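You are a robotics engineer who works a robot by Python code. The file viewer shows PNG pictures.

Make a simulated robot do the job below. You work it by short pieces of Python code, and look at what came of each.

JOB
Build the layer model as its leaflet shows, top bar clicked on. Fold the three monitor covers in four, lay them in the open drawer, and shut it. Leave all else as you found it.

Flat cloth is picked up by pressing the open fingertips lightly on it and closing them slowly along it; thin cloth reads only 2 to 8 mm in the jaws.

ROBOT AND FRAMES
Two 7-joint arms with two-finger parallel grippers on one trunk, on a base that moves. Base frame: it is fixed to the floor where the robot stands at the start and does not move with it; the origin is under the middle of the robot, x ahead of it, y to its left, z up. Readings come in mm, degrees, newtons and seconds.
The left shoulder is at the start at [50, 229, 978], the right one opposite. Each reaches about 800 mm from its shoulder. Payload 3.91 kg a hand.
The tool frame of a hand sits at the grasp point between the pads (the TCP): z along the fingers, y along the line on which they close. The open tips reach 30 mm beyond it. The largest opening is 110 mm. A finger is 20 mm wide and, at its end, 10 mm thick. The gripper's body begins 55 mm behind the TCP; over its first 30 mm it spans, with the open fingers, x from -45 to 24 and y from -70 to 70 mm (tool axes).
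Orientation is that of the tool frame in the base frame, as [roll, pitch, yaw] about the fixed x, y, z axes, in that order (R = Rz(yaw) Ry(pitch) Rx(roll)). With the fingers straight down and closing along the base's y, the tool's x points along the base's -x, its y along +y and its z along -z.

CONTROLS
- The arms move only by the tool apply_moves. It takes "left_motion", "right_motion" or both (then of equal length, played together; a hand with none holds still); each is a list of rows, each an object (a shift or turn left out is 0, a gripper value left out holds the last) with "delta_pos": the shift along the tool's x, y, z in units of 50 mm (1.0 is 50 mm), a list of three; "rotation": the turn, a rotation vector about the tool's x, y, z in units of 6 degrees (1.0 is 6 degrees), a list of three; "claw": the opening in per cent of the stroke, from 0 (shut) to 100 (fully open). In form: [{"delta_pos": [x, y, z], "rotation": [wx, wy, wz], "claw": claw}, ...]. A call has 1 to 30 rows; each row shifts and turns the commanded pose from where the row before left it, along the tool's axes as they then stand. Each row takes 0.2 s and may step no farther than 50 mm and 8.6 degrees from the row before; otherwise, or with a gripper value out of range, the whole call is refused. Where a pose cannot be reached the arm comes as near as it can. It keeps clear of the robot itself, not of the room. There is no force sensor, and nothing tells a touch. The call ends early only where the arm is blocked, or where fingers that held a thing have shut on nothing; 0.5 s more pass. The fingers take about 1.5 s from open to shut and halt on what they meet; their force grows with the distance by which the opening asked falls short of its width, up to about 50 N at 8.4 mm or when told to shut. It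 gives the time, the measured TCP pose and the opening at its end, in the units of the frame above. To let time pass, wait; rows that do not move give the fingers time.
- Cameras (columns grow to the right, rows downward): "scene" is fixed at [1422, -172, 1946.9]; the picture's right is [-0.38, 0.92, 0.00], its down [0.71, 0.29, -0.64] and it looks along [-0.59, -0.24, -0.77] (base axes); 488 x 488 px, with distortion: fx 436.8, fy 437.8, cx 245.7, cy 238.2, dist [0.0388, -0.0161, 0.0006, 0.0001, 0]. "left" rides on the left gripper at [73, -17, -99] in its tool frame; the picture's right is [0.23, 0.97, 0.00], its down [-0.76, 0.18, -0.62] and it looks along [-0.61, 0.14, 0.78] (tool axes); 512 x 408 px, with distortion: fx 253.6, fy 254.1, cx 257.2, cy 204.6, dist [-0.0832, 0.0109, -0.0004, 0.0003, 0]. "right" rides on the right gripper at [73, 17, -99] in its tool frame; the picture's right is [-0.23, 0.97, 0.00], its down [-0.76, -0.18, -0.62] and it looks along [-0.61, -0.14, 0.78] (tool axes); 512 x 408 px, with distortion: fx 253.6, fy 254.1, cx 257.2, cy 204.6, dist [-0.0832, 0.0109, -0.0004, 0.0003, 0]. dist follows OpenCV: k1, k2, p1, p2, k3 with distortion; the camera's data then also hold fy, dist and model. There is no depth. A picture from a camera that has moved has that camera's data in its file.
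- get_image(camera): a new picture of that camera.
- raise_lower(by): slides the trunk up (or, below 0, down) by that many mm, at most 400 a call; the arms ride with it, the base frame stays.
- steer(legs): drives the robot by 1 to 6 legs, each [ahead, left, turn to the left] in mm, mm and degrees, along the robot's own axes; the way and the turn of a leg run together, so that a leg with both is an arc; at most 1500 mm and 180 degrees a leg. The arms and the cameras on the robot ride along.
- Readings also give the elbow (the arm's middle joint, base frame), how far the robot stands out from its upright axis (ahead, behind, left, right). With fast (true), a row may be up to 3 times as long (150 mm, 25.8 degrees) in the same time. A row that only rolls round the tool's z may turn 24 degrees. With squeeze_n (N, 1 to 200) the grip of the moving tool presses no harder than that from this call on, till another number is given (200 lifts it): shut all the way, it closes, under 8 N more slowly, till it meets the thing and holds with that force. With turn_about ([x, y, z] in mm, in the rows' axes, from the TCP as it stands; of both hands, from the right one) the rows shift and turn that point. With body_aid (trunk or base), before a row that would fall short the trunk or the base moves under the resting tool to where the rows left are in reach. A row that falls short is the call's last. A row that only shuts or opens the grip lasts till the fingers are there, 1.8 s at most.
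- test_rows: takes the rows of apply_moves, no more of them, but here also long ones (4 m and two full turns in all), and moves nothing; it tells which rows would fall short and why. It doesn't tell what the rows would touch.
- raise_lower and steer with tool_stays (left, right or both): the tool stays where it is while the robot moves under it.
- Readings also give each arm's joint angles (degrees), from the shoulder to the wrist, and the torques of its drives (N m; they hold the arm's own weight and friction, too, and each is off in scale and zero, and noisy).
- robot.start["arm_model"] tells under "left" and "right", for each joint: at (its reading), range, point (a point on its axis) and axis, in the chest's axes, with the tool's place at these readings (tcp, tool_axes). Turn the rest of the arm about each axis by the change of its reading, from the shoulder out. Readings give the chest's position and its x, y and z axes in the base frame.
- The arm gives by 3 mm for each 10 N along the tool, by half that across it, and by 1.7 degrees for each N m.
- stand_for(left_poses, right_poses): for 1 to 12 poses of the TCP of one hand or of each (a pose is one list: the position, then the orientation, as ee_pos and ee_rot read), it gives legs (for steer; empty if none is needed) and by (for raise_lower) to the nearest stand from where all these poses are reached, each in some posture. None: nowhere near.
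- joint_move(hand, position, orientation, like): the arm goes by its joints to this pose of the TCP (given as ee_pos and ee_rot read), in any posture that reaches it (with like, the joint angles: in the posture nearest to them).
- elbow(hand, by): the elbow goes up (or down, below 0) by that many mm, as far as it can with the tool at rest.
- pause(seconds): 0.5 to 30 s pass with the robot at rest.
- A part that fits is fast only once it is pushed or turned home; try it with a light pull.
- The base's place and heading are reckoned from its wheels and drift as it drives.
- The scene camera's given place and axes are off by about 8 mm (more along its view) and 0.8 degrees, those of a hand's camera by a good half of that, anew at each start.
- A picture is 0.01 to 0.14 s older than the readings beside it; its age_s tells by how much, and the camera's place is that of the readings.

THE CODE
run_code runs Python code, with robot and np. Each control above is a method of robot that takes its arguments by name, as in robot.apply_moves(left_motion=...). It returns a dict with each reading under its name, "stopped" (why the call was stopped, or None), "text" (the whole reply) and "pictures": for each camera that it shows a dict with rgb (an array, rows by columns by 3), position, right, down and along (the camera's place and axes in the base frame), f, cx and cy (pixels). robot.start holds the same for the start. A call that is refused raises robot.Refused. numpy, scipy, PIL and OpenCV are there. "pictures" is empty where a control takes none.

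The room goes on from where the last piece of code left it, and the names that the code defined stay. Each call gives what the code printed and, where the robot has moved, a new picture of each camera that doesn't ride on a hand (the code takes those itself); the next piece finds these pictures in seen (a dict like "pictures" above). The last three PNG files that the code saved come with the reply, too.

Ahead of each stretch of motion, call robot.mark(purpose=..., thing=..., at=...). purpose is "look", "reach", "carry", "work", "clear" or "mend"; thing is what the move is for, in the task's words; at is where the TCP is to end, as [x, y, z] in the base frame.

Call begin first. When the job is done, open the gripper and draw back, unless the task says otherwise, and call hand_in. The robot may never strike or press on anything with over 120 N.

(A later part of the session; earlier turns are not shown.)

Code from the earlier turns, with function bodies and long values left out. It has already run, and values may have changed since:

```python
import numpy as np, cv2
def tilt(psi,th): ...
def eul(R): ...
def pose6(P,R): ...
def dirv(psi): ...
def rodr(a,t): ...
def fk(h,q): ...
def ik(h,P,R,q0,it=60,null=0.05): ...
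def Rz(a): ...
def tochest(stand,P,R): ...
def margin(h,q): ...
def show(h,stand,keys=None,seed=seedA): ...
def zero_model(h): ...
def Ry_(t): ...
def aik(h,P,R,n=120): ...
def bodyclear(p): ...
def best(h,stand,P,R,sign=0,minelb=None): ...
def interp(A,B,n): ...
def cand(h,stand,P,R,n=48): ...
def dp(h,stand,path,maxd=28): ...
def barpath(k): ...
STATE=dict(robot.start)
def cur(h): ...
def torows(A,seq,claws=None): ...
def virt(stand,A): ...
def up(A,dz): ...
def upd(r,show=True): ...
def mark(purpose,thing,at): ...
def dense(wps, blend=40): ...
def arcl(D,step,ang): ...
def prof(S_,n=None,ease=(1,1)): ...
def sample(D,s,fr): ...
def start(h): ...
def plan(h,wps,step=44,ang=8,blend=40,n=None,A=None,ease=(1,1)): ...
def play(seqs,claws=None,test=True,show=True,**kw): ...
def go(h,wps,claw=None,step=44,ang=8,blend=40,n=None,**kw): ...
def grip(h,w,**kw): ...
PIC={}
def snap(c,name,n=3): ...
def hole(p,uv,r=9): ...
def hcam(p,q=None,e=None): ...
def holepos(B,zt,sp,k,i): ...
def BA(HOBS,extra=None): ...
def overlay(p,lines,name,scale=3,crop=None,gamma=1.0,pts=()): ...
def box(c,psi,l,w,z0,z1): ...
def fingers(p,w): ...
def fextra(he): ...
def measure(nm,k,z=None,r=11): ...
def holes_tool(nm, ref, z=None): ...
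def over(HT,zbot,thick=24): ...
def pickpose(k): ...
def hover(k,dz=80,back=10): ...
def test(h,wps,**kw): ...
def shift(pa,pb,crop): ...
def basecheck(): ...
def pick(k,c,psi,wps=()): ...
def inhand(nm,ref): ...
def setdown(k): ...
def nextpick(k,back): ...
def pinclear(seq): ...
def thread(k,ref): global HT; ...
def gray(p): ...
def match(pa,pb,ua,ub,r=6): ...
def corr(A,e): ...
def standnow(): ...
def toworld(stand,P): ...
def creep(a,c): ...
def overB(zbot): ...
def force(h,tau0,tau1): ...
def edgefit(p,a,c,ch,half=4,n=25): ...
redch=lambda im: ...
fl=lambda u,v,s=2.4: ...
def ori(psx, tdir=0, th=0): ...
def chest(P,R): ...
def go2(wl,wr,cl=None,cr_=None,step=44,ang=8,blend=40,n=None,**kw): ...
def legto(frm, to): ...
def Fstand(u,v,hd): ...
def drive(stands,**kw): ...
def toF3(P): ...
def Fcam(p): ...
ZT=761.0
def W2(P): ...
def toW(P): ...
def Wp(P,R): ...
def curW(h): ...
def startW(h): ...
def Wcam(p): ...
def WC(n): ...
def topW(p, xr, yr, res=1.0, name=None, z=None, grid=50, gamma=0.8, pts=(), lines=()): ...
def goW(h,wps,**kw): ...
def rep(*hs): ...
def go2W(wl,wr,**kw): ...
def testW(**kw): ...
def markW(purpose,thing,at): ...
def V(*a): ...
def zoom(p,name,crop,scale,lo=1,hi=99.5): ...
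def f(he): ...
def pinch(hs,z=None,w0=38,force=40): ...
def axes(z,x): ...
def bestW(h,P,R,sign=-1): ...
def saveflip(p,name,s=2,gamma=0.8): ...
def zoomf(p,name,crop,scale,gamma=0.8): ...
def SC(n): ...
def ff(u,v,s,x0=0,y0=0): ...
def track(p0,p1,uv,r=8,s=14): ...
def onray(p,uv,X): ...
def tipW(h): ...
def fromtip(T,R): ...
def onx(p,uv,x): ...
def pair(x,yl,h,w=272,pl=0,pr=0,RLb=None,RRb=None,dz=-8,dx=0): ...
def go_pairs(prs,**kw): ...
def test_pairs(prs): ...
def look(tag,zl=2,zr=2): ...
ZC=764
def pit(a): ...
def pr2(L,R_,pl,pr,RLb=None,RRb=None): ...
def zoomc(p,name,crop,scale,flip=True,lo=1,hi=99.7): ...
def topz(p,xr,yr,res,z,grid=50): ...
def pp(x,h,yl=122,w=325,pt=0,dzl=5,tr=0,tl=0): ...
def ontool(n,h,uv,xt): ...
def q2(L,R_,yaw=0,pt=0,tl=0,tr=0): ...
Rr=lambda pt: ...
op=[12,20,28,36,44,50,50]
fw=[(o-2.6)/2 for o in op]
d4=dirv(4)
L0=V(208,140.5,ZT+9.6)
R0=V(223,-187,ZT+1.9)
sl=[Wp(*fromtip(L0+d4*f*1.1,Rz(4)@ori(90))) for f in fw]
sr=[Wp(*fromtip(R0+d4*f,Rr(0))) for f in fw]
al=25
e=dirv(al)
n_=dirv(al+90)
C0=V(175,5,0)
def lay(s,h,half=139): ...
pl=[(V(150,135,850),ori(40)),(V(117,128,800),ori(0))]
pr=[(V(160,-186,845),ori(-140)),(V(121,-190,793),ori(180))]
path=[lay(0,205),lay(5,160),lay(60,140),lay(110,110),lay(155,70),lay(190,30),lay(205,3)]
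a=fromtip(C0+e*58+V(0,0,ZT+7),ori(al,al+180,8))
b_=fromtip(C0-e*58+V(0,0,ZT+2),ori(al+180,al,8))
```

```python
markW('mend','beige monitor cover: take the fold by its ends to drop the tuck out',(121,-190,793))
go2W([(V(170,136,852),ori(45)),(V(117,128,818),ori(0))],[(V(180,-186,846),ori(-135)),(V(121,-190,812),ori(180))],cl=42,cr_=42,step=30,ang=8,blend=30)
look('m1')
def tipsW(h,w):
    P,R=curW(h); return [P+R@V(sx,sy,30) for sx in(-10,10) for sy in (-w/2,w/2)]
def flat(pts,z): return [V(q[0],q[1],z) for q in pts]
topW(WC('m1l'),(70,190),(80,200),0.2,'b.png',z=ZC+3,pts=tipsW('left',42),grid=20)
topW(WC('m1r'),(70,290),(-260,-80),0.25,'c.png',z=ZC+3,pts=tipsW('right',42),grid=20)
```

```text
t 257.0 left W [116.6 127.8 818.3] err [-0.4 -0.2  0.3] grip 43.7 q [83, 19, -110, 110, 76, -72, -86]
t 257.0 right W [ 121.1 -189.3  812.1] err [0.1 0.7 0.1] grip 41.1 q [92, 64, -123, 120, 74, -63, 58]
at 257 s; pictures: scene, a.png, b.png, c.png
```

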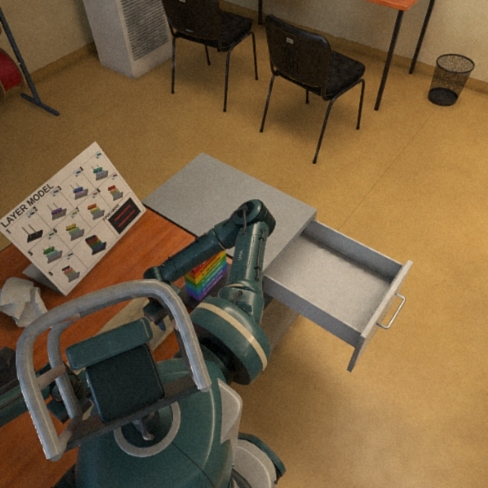

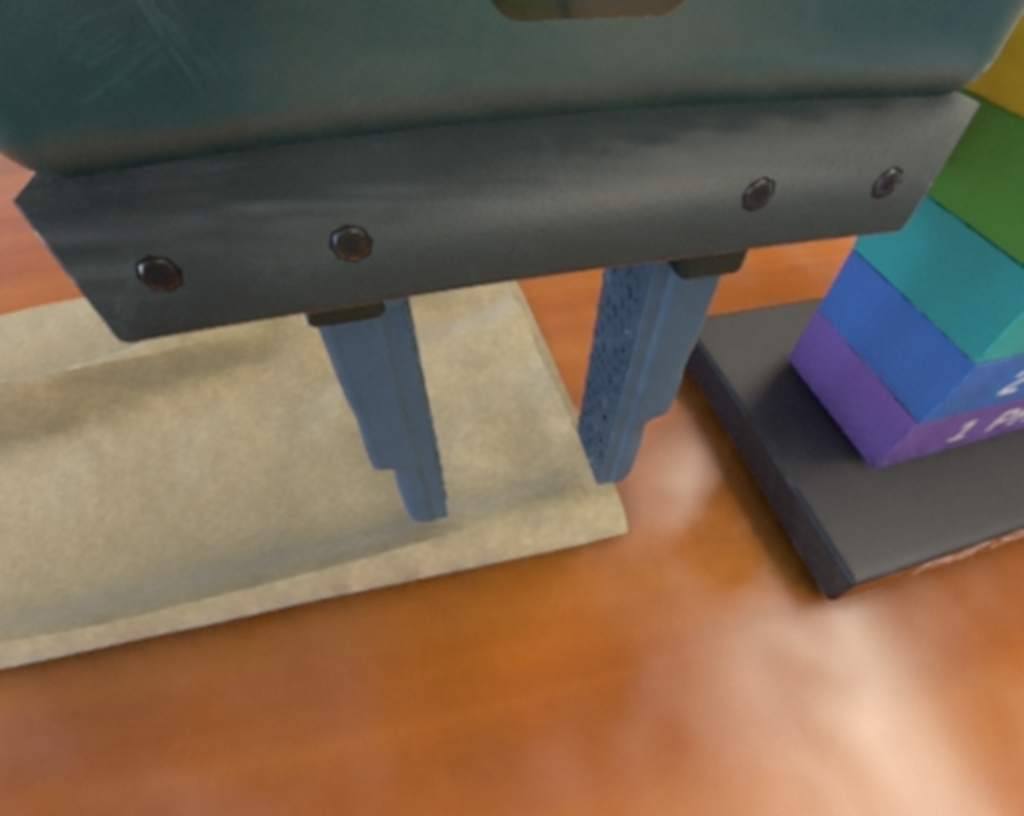

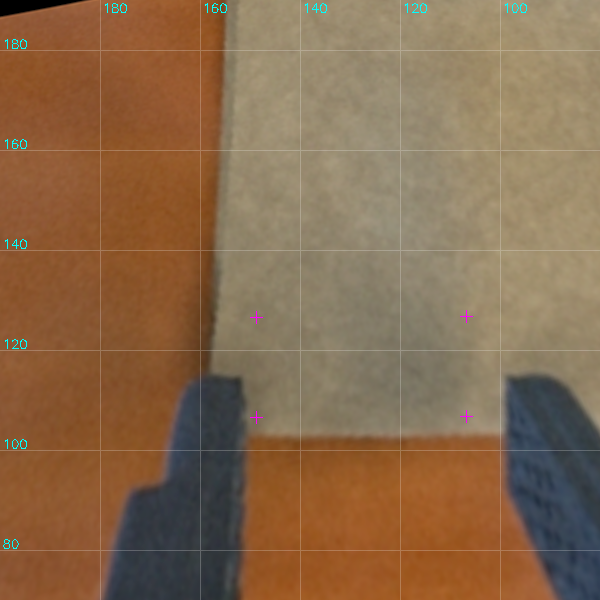

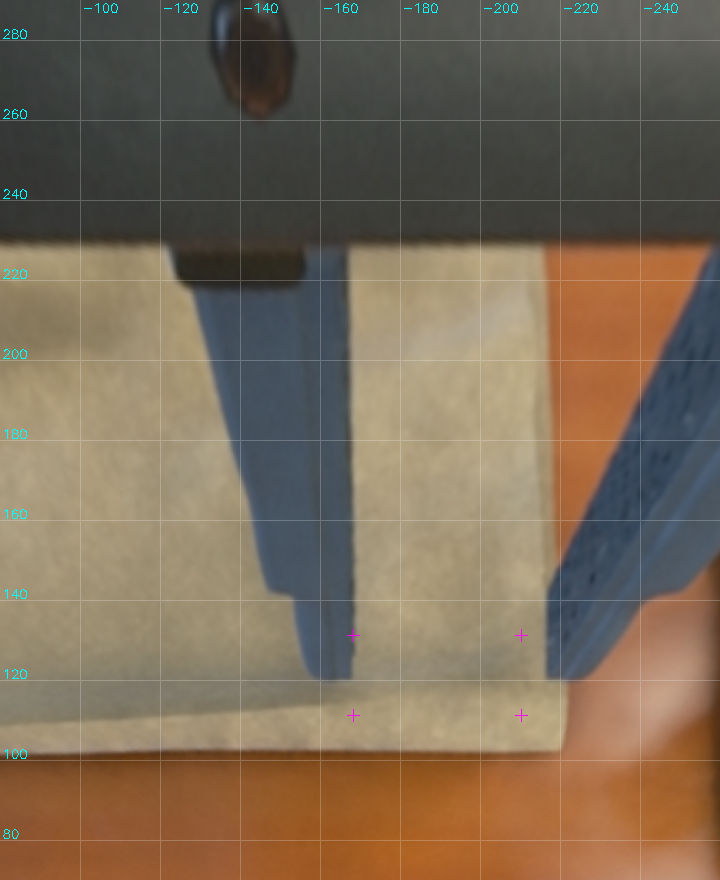

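```python
go2W([(V(116.5,127.5,797),ori(0))],[(V(116.5,-191.5,790.5),ori(180))],n=3)
```

```text
t 258.2 left W [116.5 127.7 796.8] err [ 0.   0.2 -0.2] grip 39.6 q [81, 19, -112, 108, 74, -70, -86]
t 258.2 right W [ 116.9 -191.1  791.5] err [0.4 0.4 1. ] grip 41.1 q [89, 64, -124, 118, 71, -60, 59]
at 258 s; pictures: scene
```

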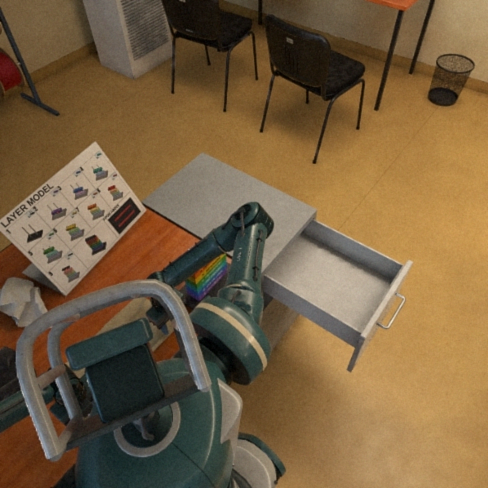

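```python
go2W([(V(116.5,129,793.5),ori(0))],[(V(116.5,-191.5,789.5),ori(180))],n=1)
zl=curW('left')[0][2]; print(zl)
```

```text
t 258.8 left W [116.7 128.3 796. ] err [ 0.2 -0.7  2.5] grip 42.5 q [81, 19, -112, 108, 73, -70, -86]
t 258.8 right W [ 116.8 -191.2  791.4] err [0.3 0.3 1.9] grip 41.1 q [89, 64, -124, 118, 71, -60, 59]
796.0
at 259 s; pictures: scene
```

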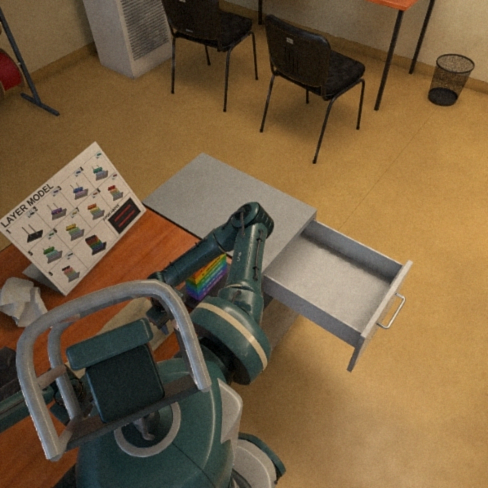

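```python
def pinch2(moves,w0,wend=5,dw=4.2,sq=12):
    # moves: {hand: unit vector in W along which the hand shifts by half the closing (or None)}
    ws=list(np.arange(w0-dw,wend+2,-dw))+[0]
    seqs={}
    for h,d in moves.items():
        P,R=startW(h); d=V(0,0,0) if d is None else d
        seqs[h]=[Wp(P+d*(w0-max(w,wend))/2,R) for w in ws]
    play(seqs,{h:ws for h in moves},test=False,show=False,squeeze_n=sq)
    play({h:[start(h)] for h in moves},{h:0 for h in moves},test=False,show=False); rep(*moves)
pinch2({'left':V(0,-1,0),'right':V(0,1,0)},42)
look('m2')
```

```text
t 262.2 left W [117.2 110.1 795.9] err [ 0.7 -0.4  2.4] grip 2.6 q [80, 16, -111, 105, 74, -70, -85]
t 262.2 right W [ 116.8 -172.   791.5] err [0.3 1.  2. ] grip 3.0 q [88, 61, -122, 119, 70, -60, 63]
at 262 s; pictures: scene, a.png, b.png, c.png
```

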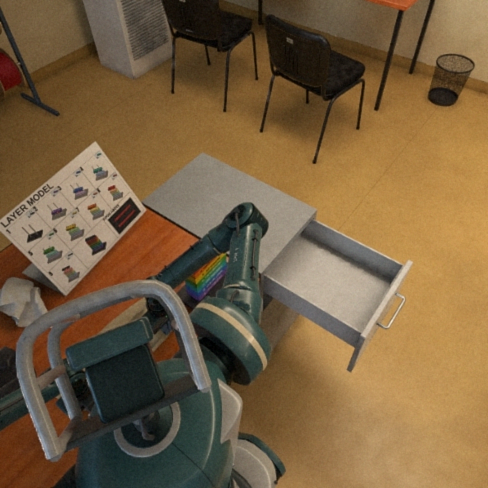

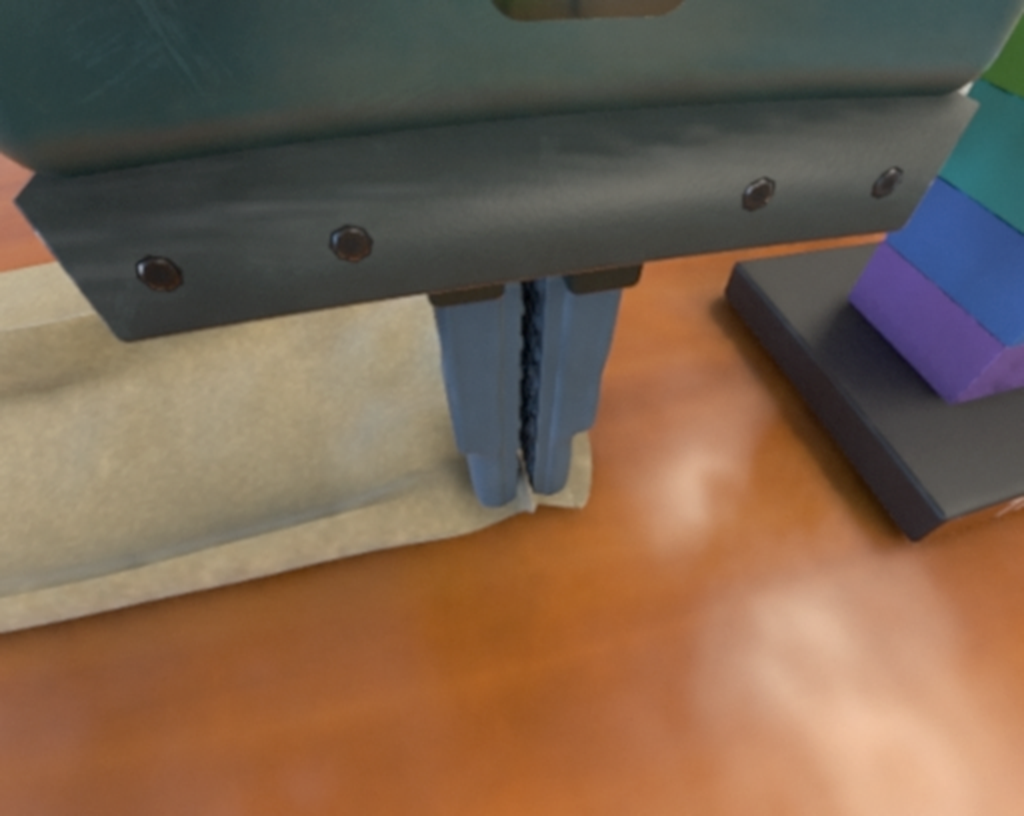

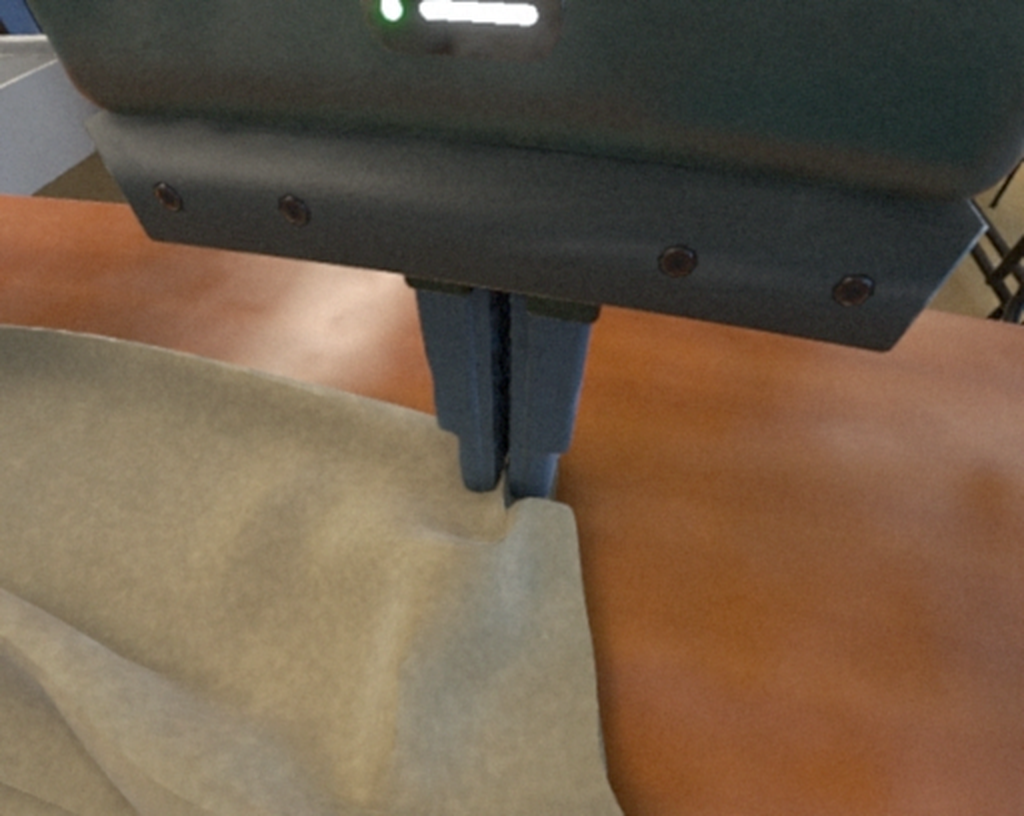

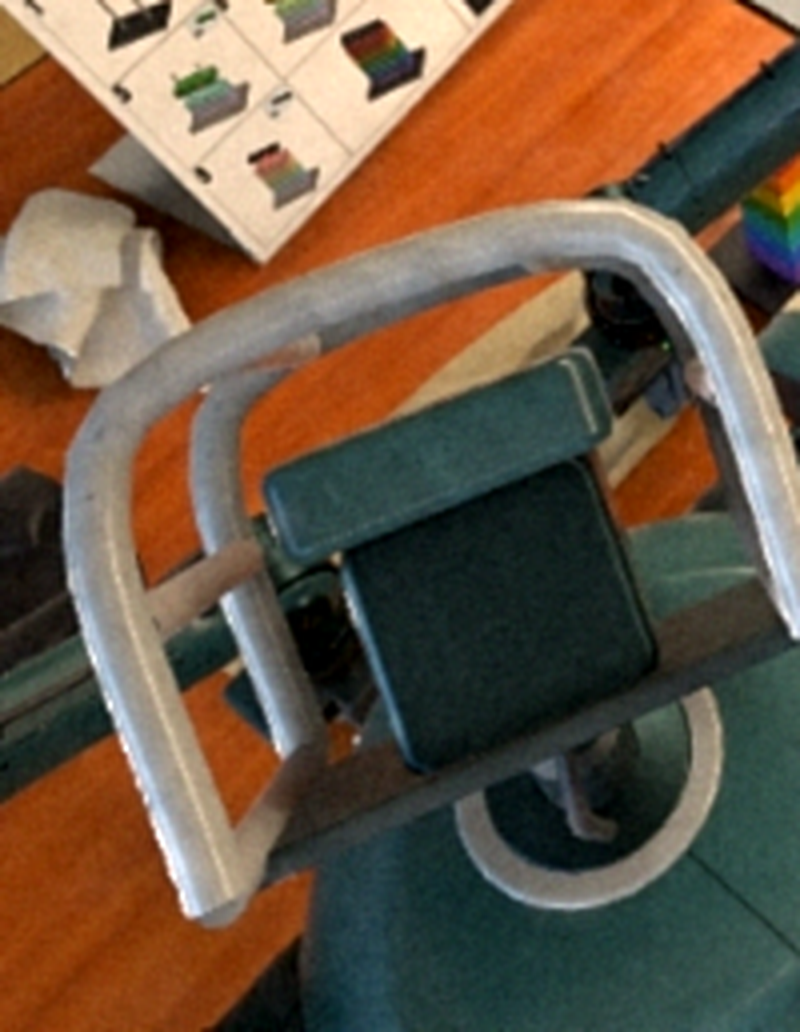

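```python
markW('mend','beige monitor cover: hang it by the fold',(353,-65,996))
half=141.5
a,b_=lay(0,205,half)
go2W([(V(130,113,880),ori(2)),(V(190,150,985),ori(14)),a],[(V(140,-170,875),ori(182)),(V(259,-124.5,980),ori(194)),b_],step=30,blend=50)
robot.pause(seconds=1.0)
look('m3')
```

```text
t 265.5 left W [ 236.2  189.8 1000.8] err [ 1.3  0.7 -0.2] grip 2.6 q [100, 29, -96, 96, 98, -88, -88]
t 265.5 right W [354.  -66.1 996.3] err [-0.4  1.3  0.3] grip 3.0 q [101, 23, -104, 63, 104, -86, 13]
at 267 s; pictures: scene, a.png, b.png, c.png
```

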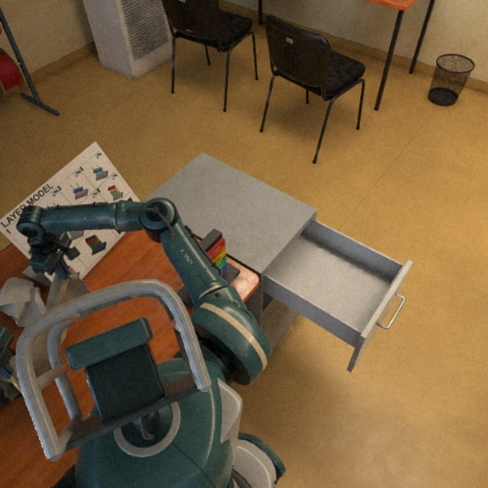

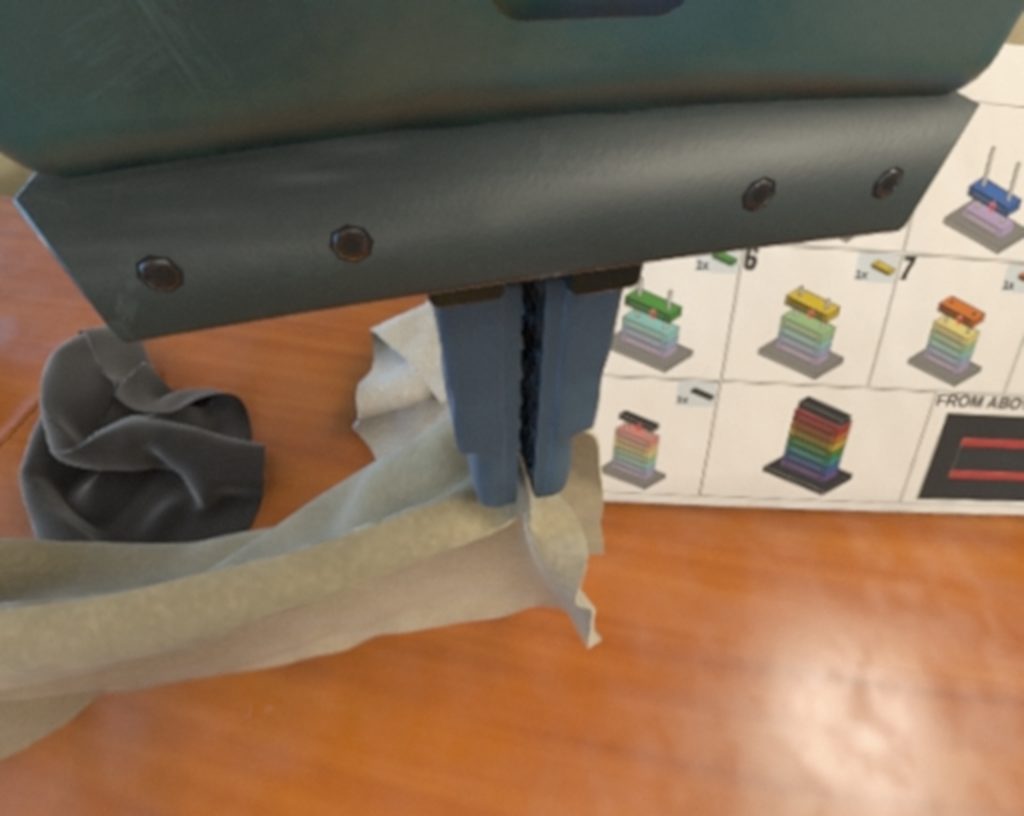

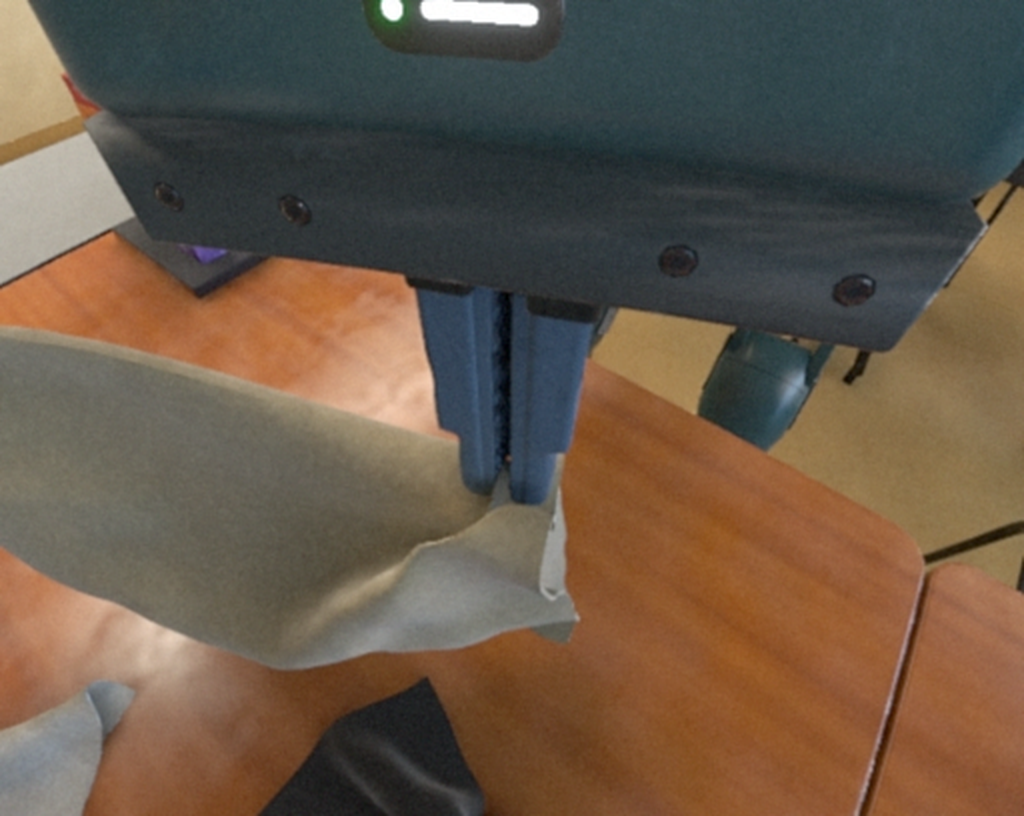

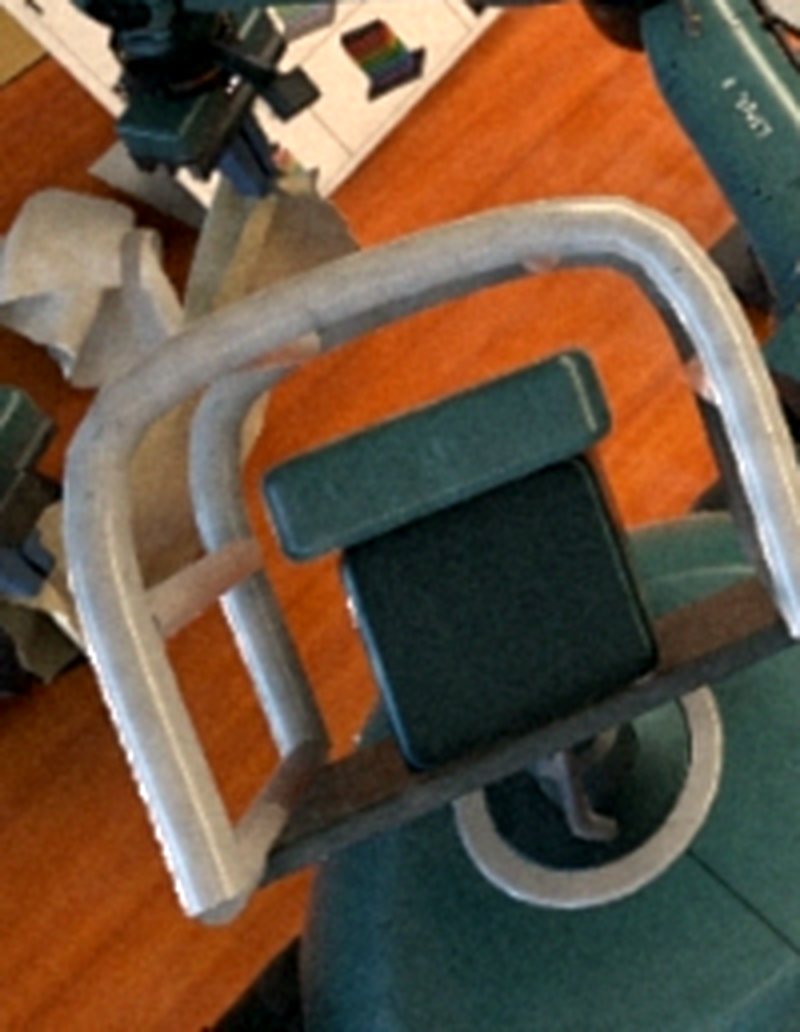

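```python
markW('mend','beige monitor cover: lay the strip flat',(168,-152,800))
go_pairs([lay(12,175,half),lay(65,145,half),lay(115,112,half),lay(160,72,half),lay(195,35,half),lay(210,14,half)],step=24,blend=30)
look('m4')
topW(WC('m4l'),(0,380),(-260,240),0.6,'c.png',z=ZC+3)
```

```text
t 270.4 left W [ 44.4 100.1 810. ] err [-0.1 -0.2  0. ] grip 2.6 q [80, 12, -112, 117, 70, -74, -45]
t 270.4 right W [ 163.8 -155.6  805. ] err [-0.3  0.6  0. ] grip 3.0 q [89, 54, -119, 111, 78, -63, 34]
at 270 s; pictures: scene, a.png, b.png, c.png
```

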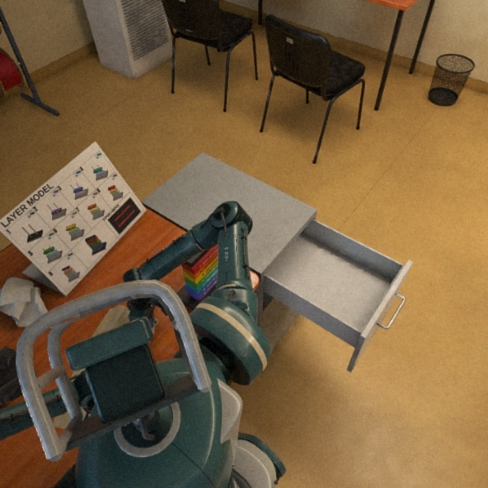

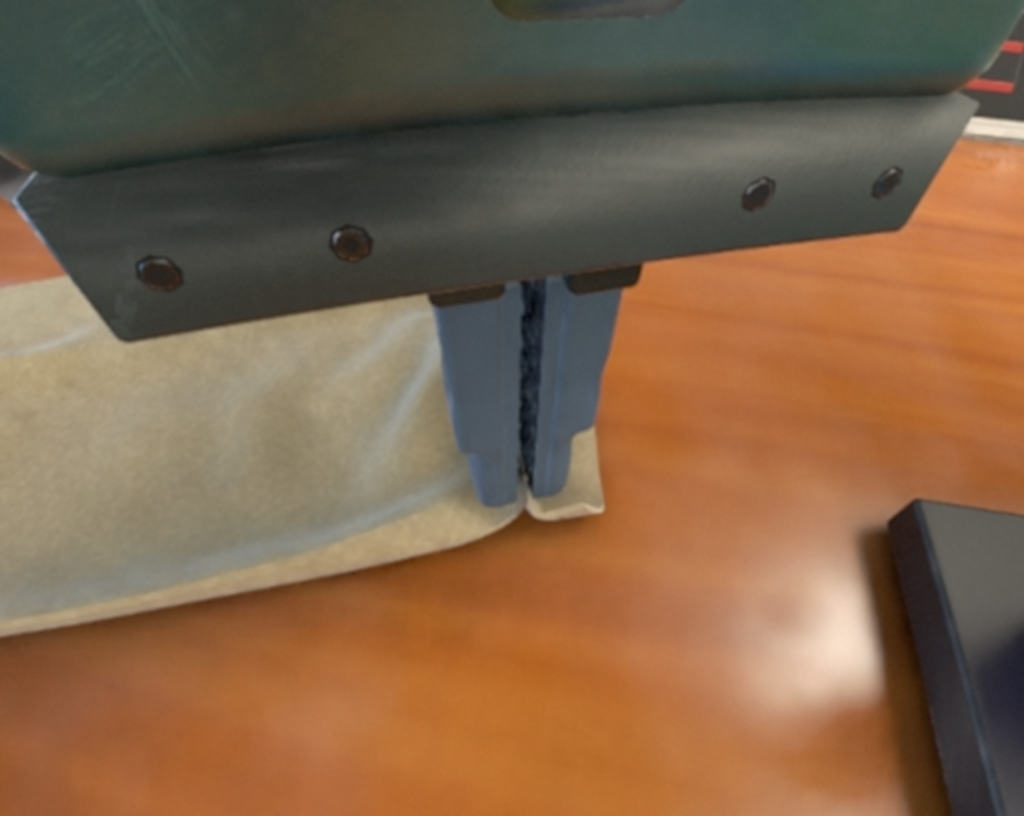

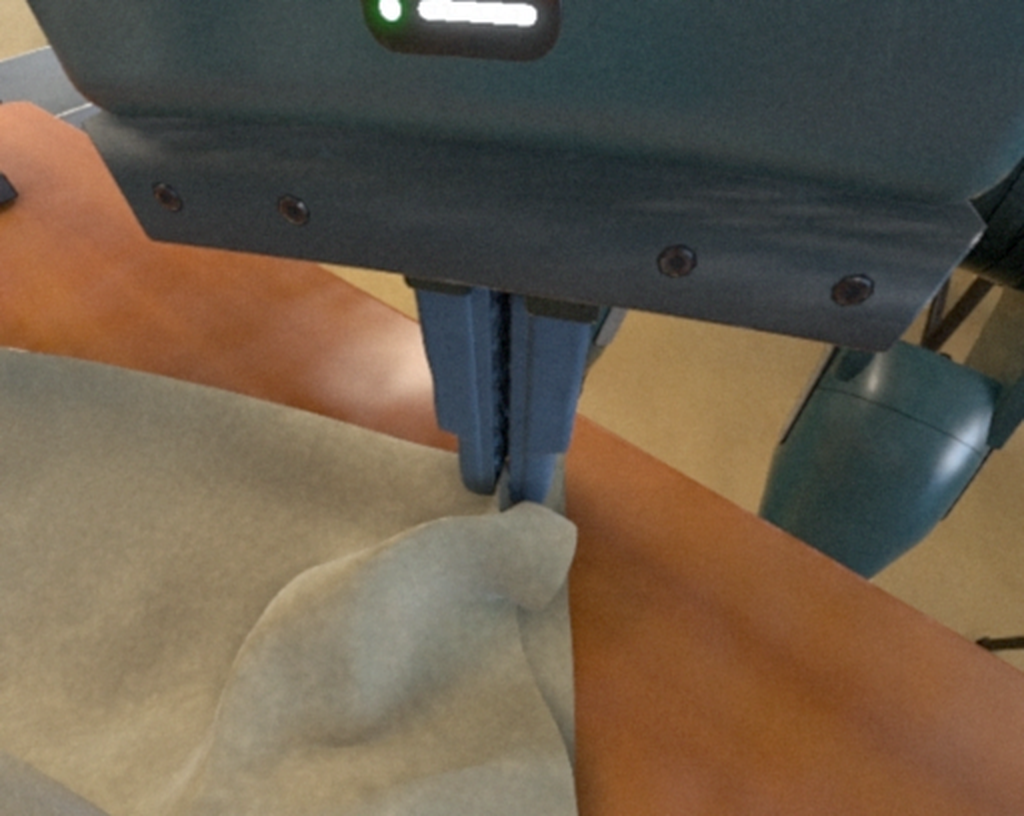

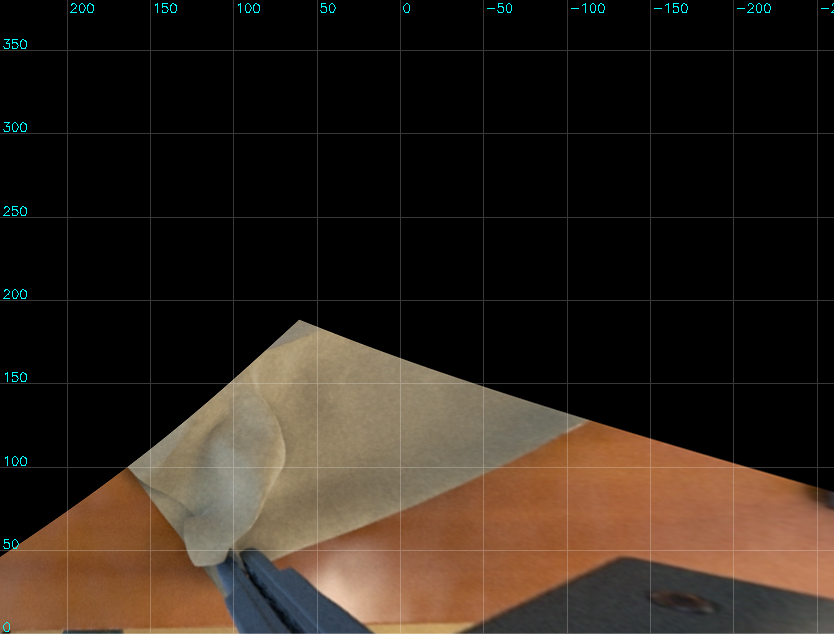

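```python
def unpinch(moves,w1=46,w0=3,lift=(8,25,50)):
    op=list(np.arange(12,w1,8))+[w1,w1]; seqs={}
    for h,d in moves.items():
        P,R=startW(h); d=V(0,0,0) if d is None else d
        sq=[Wp(P+d*(o-w0)/2,R) for o in op]
        sq+=[Wp(P+d*(w1-w0)/2+V(0,0,z),R) for z in lift]; seqs[h]=sq
    play(seqs,{h:op+[w1]*len(lift) for h in moves},show=False); rep(*moves)
a,b_=lay(213,3,half)
go2W([(V(a[0][0],a[0][1],794.7),a[1])],[(V(b_[0][0],b_[0][1],790.0),b_[1])],n=2)
markW('clear','beige monitor cover: let go of the strip',(175,-175,840))
unpinch({'left':n_,'right':-n_})
```

```text
t 271.3 left W [ 42.2  98.9 795.8] err [ 0.4 -0.1  1.1] grip 2.6 q [79, 12, -113, 116, 68, -73, -45]
t 271.3 right W [ 161.5 -156.8  792. ] err [0.1 0.6 2. ] grip 2.6 q [87, 54, -120, 110, 76, -61, 35]
t 274.0 left W [ 33.2 118.8 845. ] err [0.5 0.3 0.3] grip 46.2 q [84, 16, -110, 124, 72, -76, -43]
t 274.0 right W [ 169.9 -176.5  840.5] err [-0.5  0.5  0.5] grip 46.6 q [93, 58, -117, 112, 82, -67, 29]
at 274 s; pictures: scene
```

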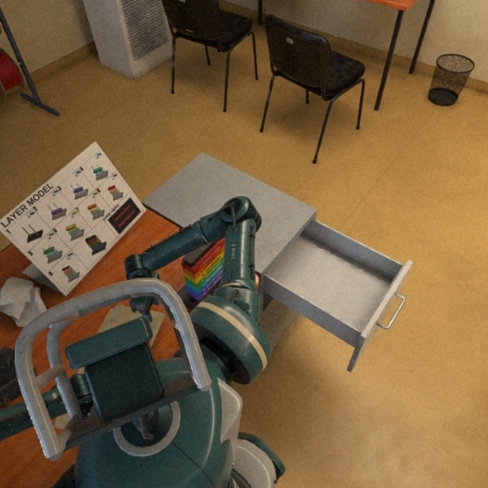

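```python
markW('reach','beige monitor cover: middle of the strip for the second fold',(125,-20,795))
go2W([(V(90,130,930),ori(25)),(V(235,105,960),ori(25,205,6))],[(V(150,-150,900),ori(205)),(V(95,-90,945),ori(205,25,6))],cl=56,cr_=56,step=36,blend=60)
look('m5')
topW(WC('m5l'),(0,380),(-260,240),0.6,'a.png',z=ZC+3,gamma=1); topW(WC('m5r'),(0,380),(-260,240),0.6,'b.png',z=ZC+3,gamma=1); saveflip(PIC['m5r'],'c.png')
```

```text
t 276.4 left W [235.1 105.5 959.6] err [ 0.1  0.5 -0.4] grip 56.2 q [93, 15, -95, 83, 100, -86, -87]
t 276.4 right W [ 94.9 -89.6 945.1] err [-0.1  0.4  0.1] grip 55.9 q [106, 57, -111, 137, 85, -75, 54]
at 276 s; pictures: scene, a.png, b.png, c.png
```

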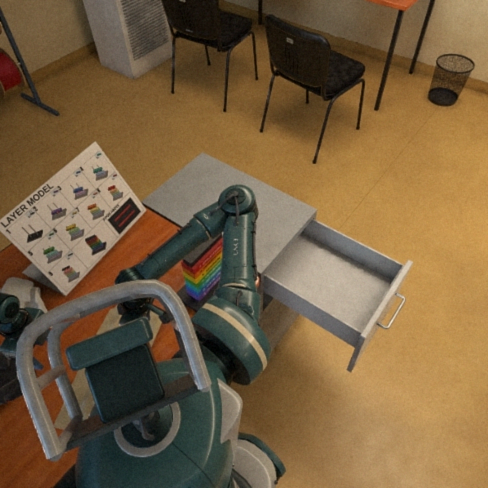

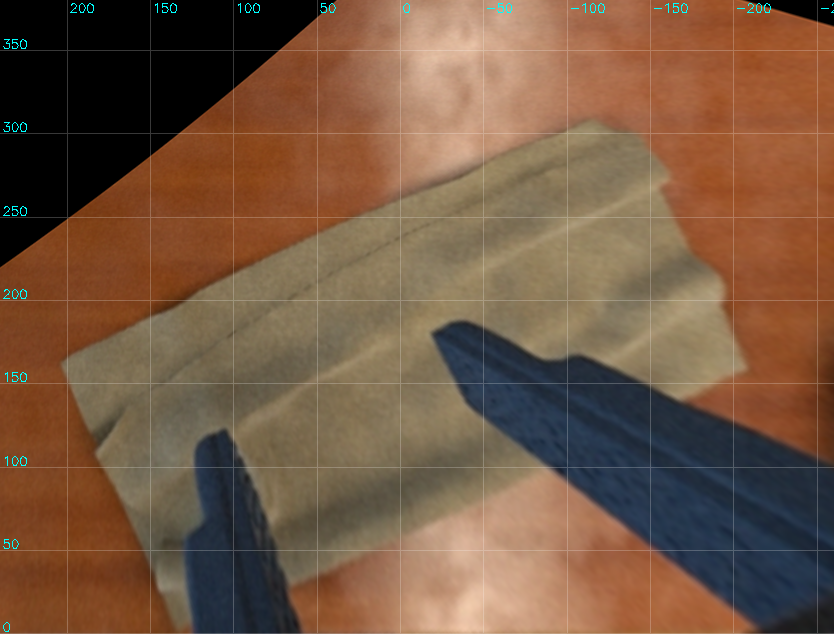

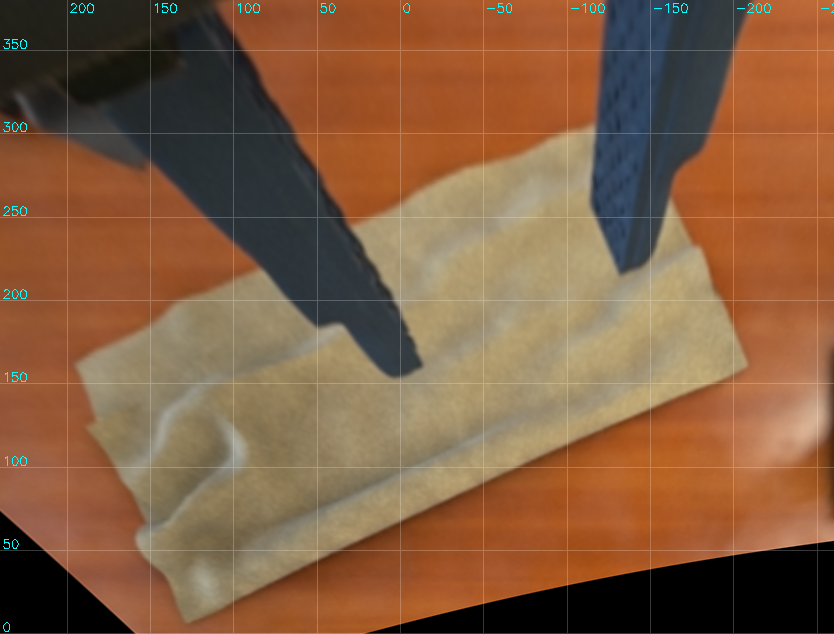

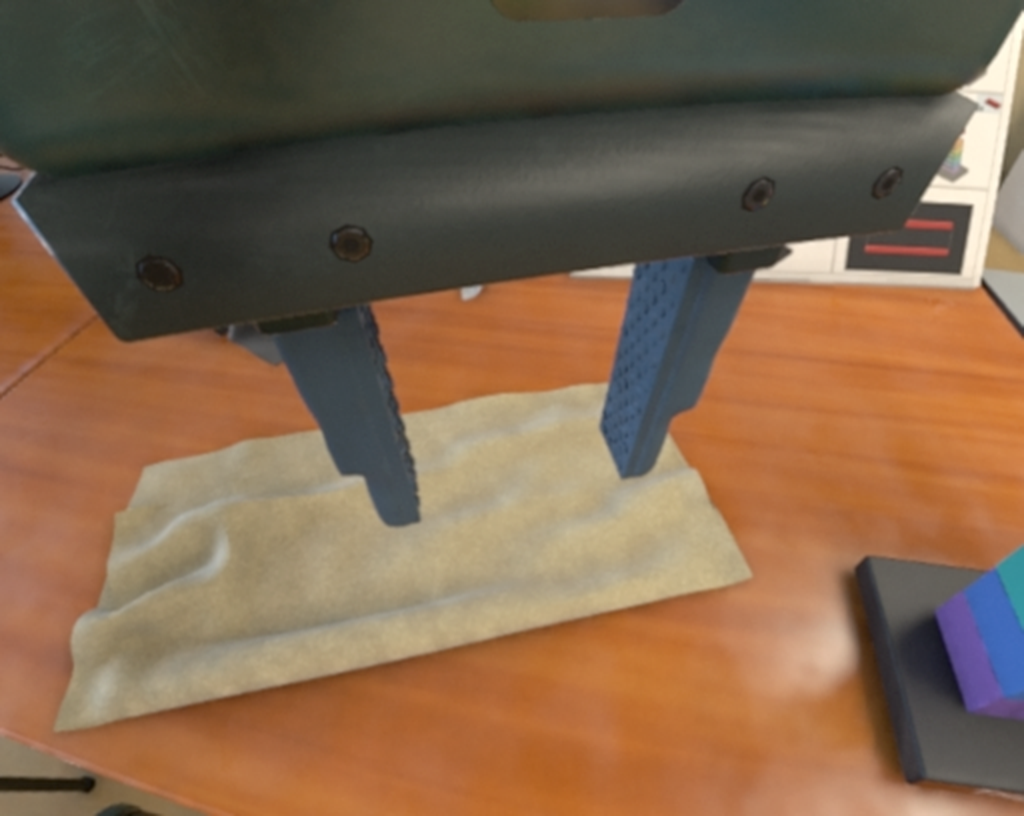

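```python
saveflip(PIC['m5l'],'a.png',2,1.0)
topW(WC('m5l'),(130,340),(-230,20),0.25,'b.png',z=ZC+1,gamma=1.2,grid=0)
topW(WC('m5l'),(0,260),(0,230),0.25,'c.png',z=ZC+1,gamma=1.2,grid=0)
```

```text
at 276 s; pictures: a.png, b.png, c.png
```

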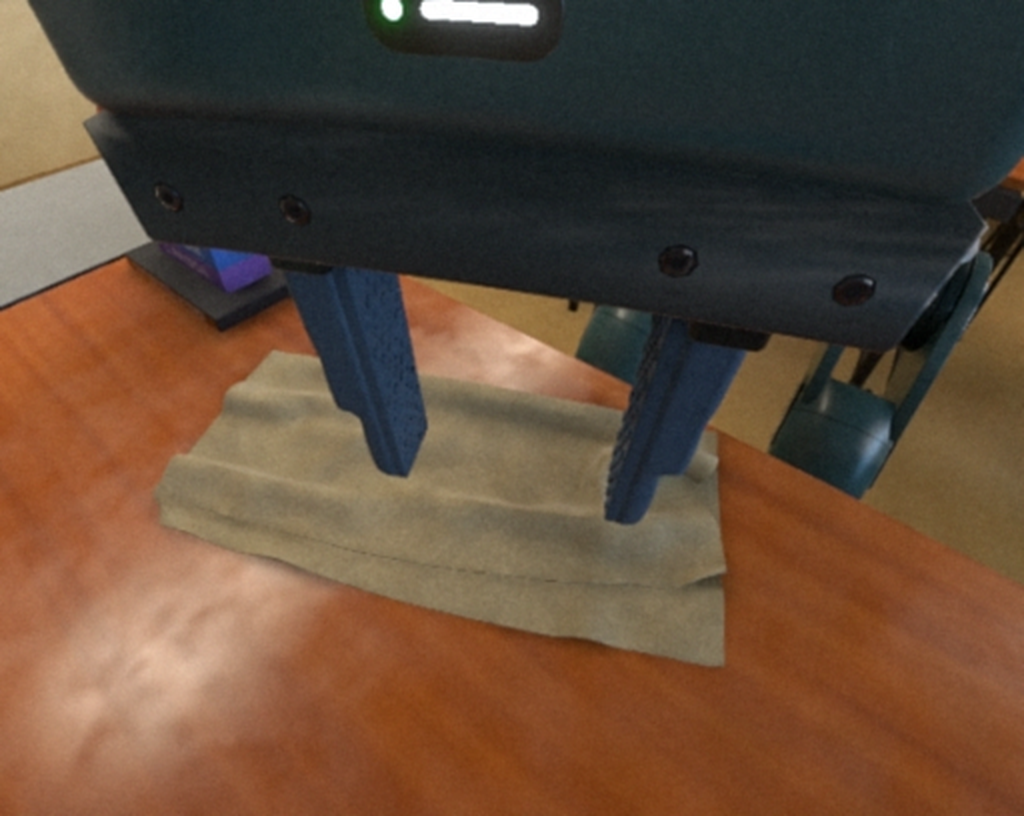

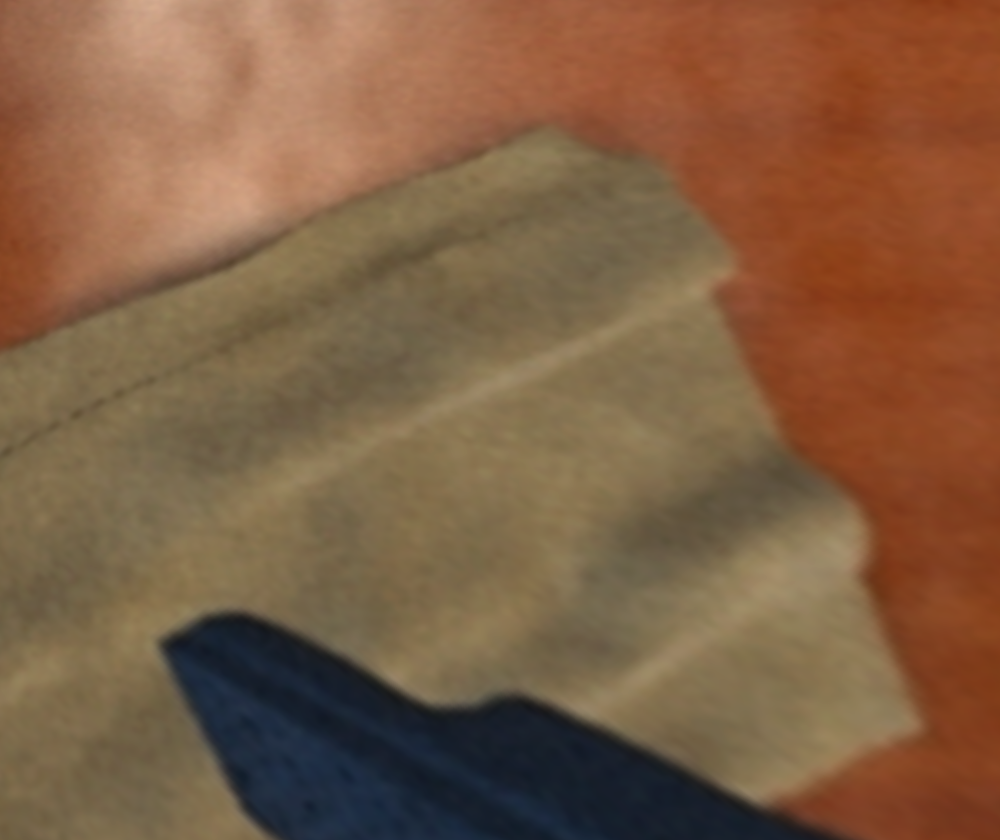

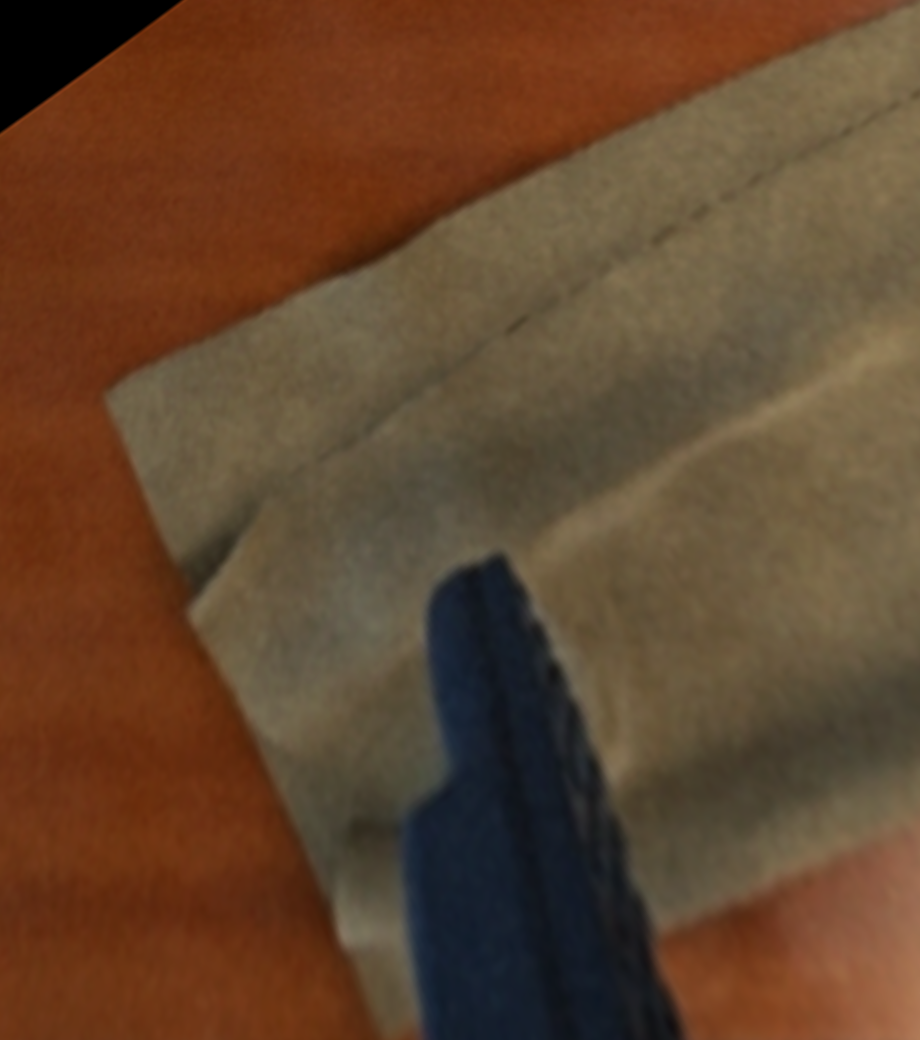

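```python
be=24.2; e=dirv(be); n_=dirv(be+90); M0=V(84,-39,0)
RLp=ori(be,be+180,6); RRp=ori(be+180,be,6)
a=fromtip(M0+e*162+V(0,0,ZT+26),RLp); b_=fromtip(M0+e*12+V(0,0,ZT+22),RRp)
go2W([(a[0]+V(0,20,50),a[1]),a],[(b_[0]+V(0,-15,50),b_[1]),b_],step=34,blend=40)
look('m6')
topW(WC('m6l'),(170,300),(-50,110),0.2,'b.png',z=ZC+1,pts=tipsW('left',56),grid=20,gamma=1.1)
topW(WC('m6r'),(40,170),(-120,40),0.2,'c.png',z=ZC+1,pts=tipsW('right',56),grid=20,gamma=1.1)
saveflip(PIC['m6l'],'a.png',2,1.0)
```

```text
t 278.8 left W [234.8  29.2 816.5] err [ 0.2  0.6 -0.3] grip 56.2 q [79, -2, -102, 63, 91, -74, -90]
t 278.8 right W [ 92.2 -34.8 813.8] err [0.2 0.6 1. ] grip 55.9 q [86, 40, -118, 127, 61, -66, 70]
at 279 s; pictures: scene, b.png, c.png, a.png
```

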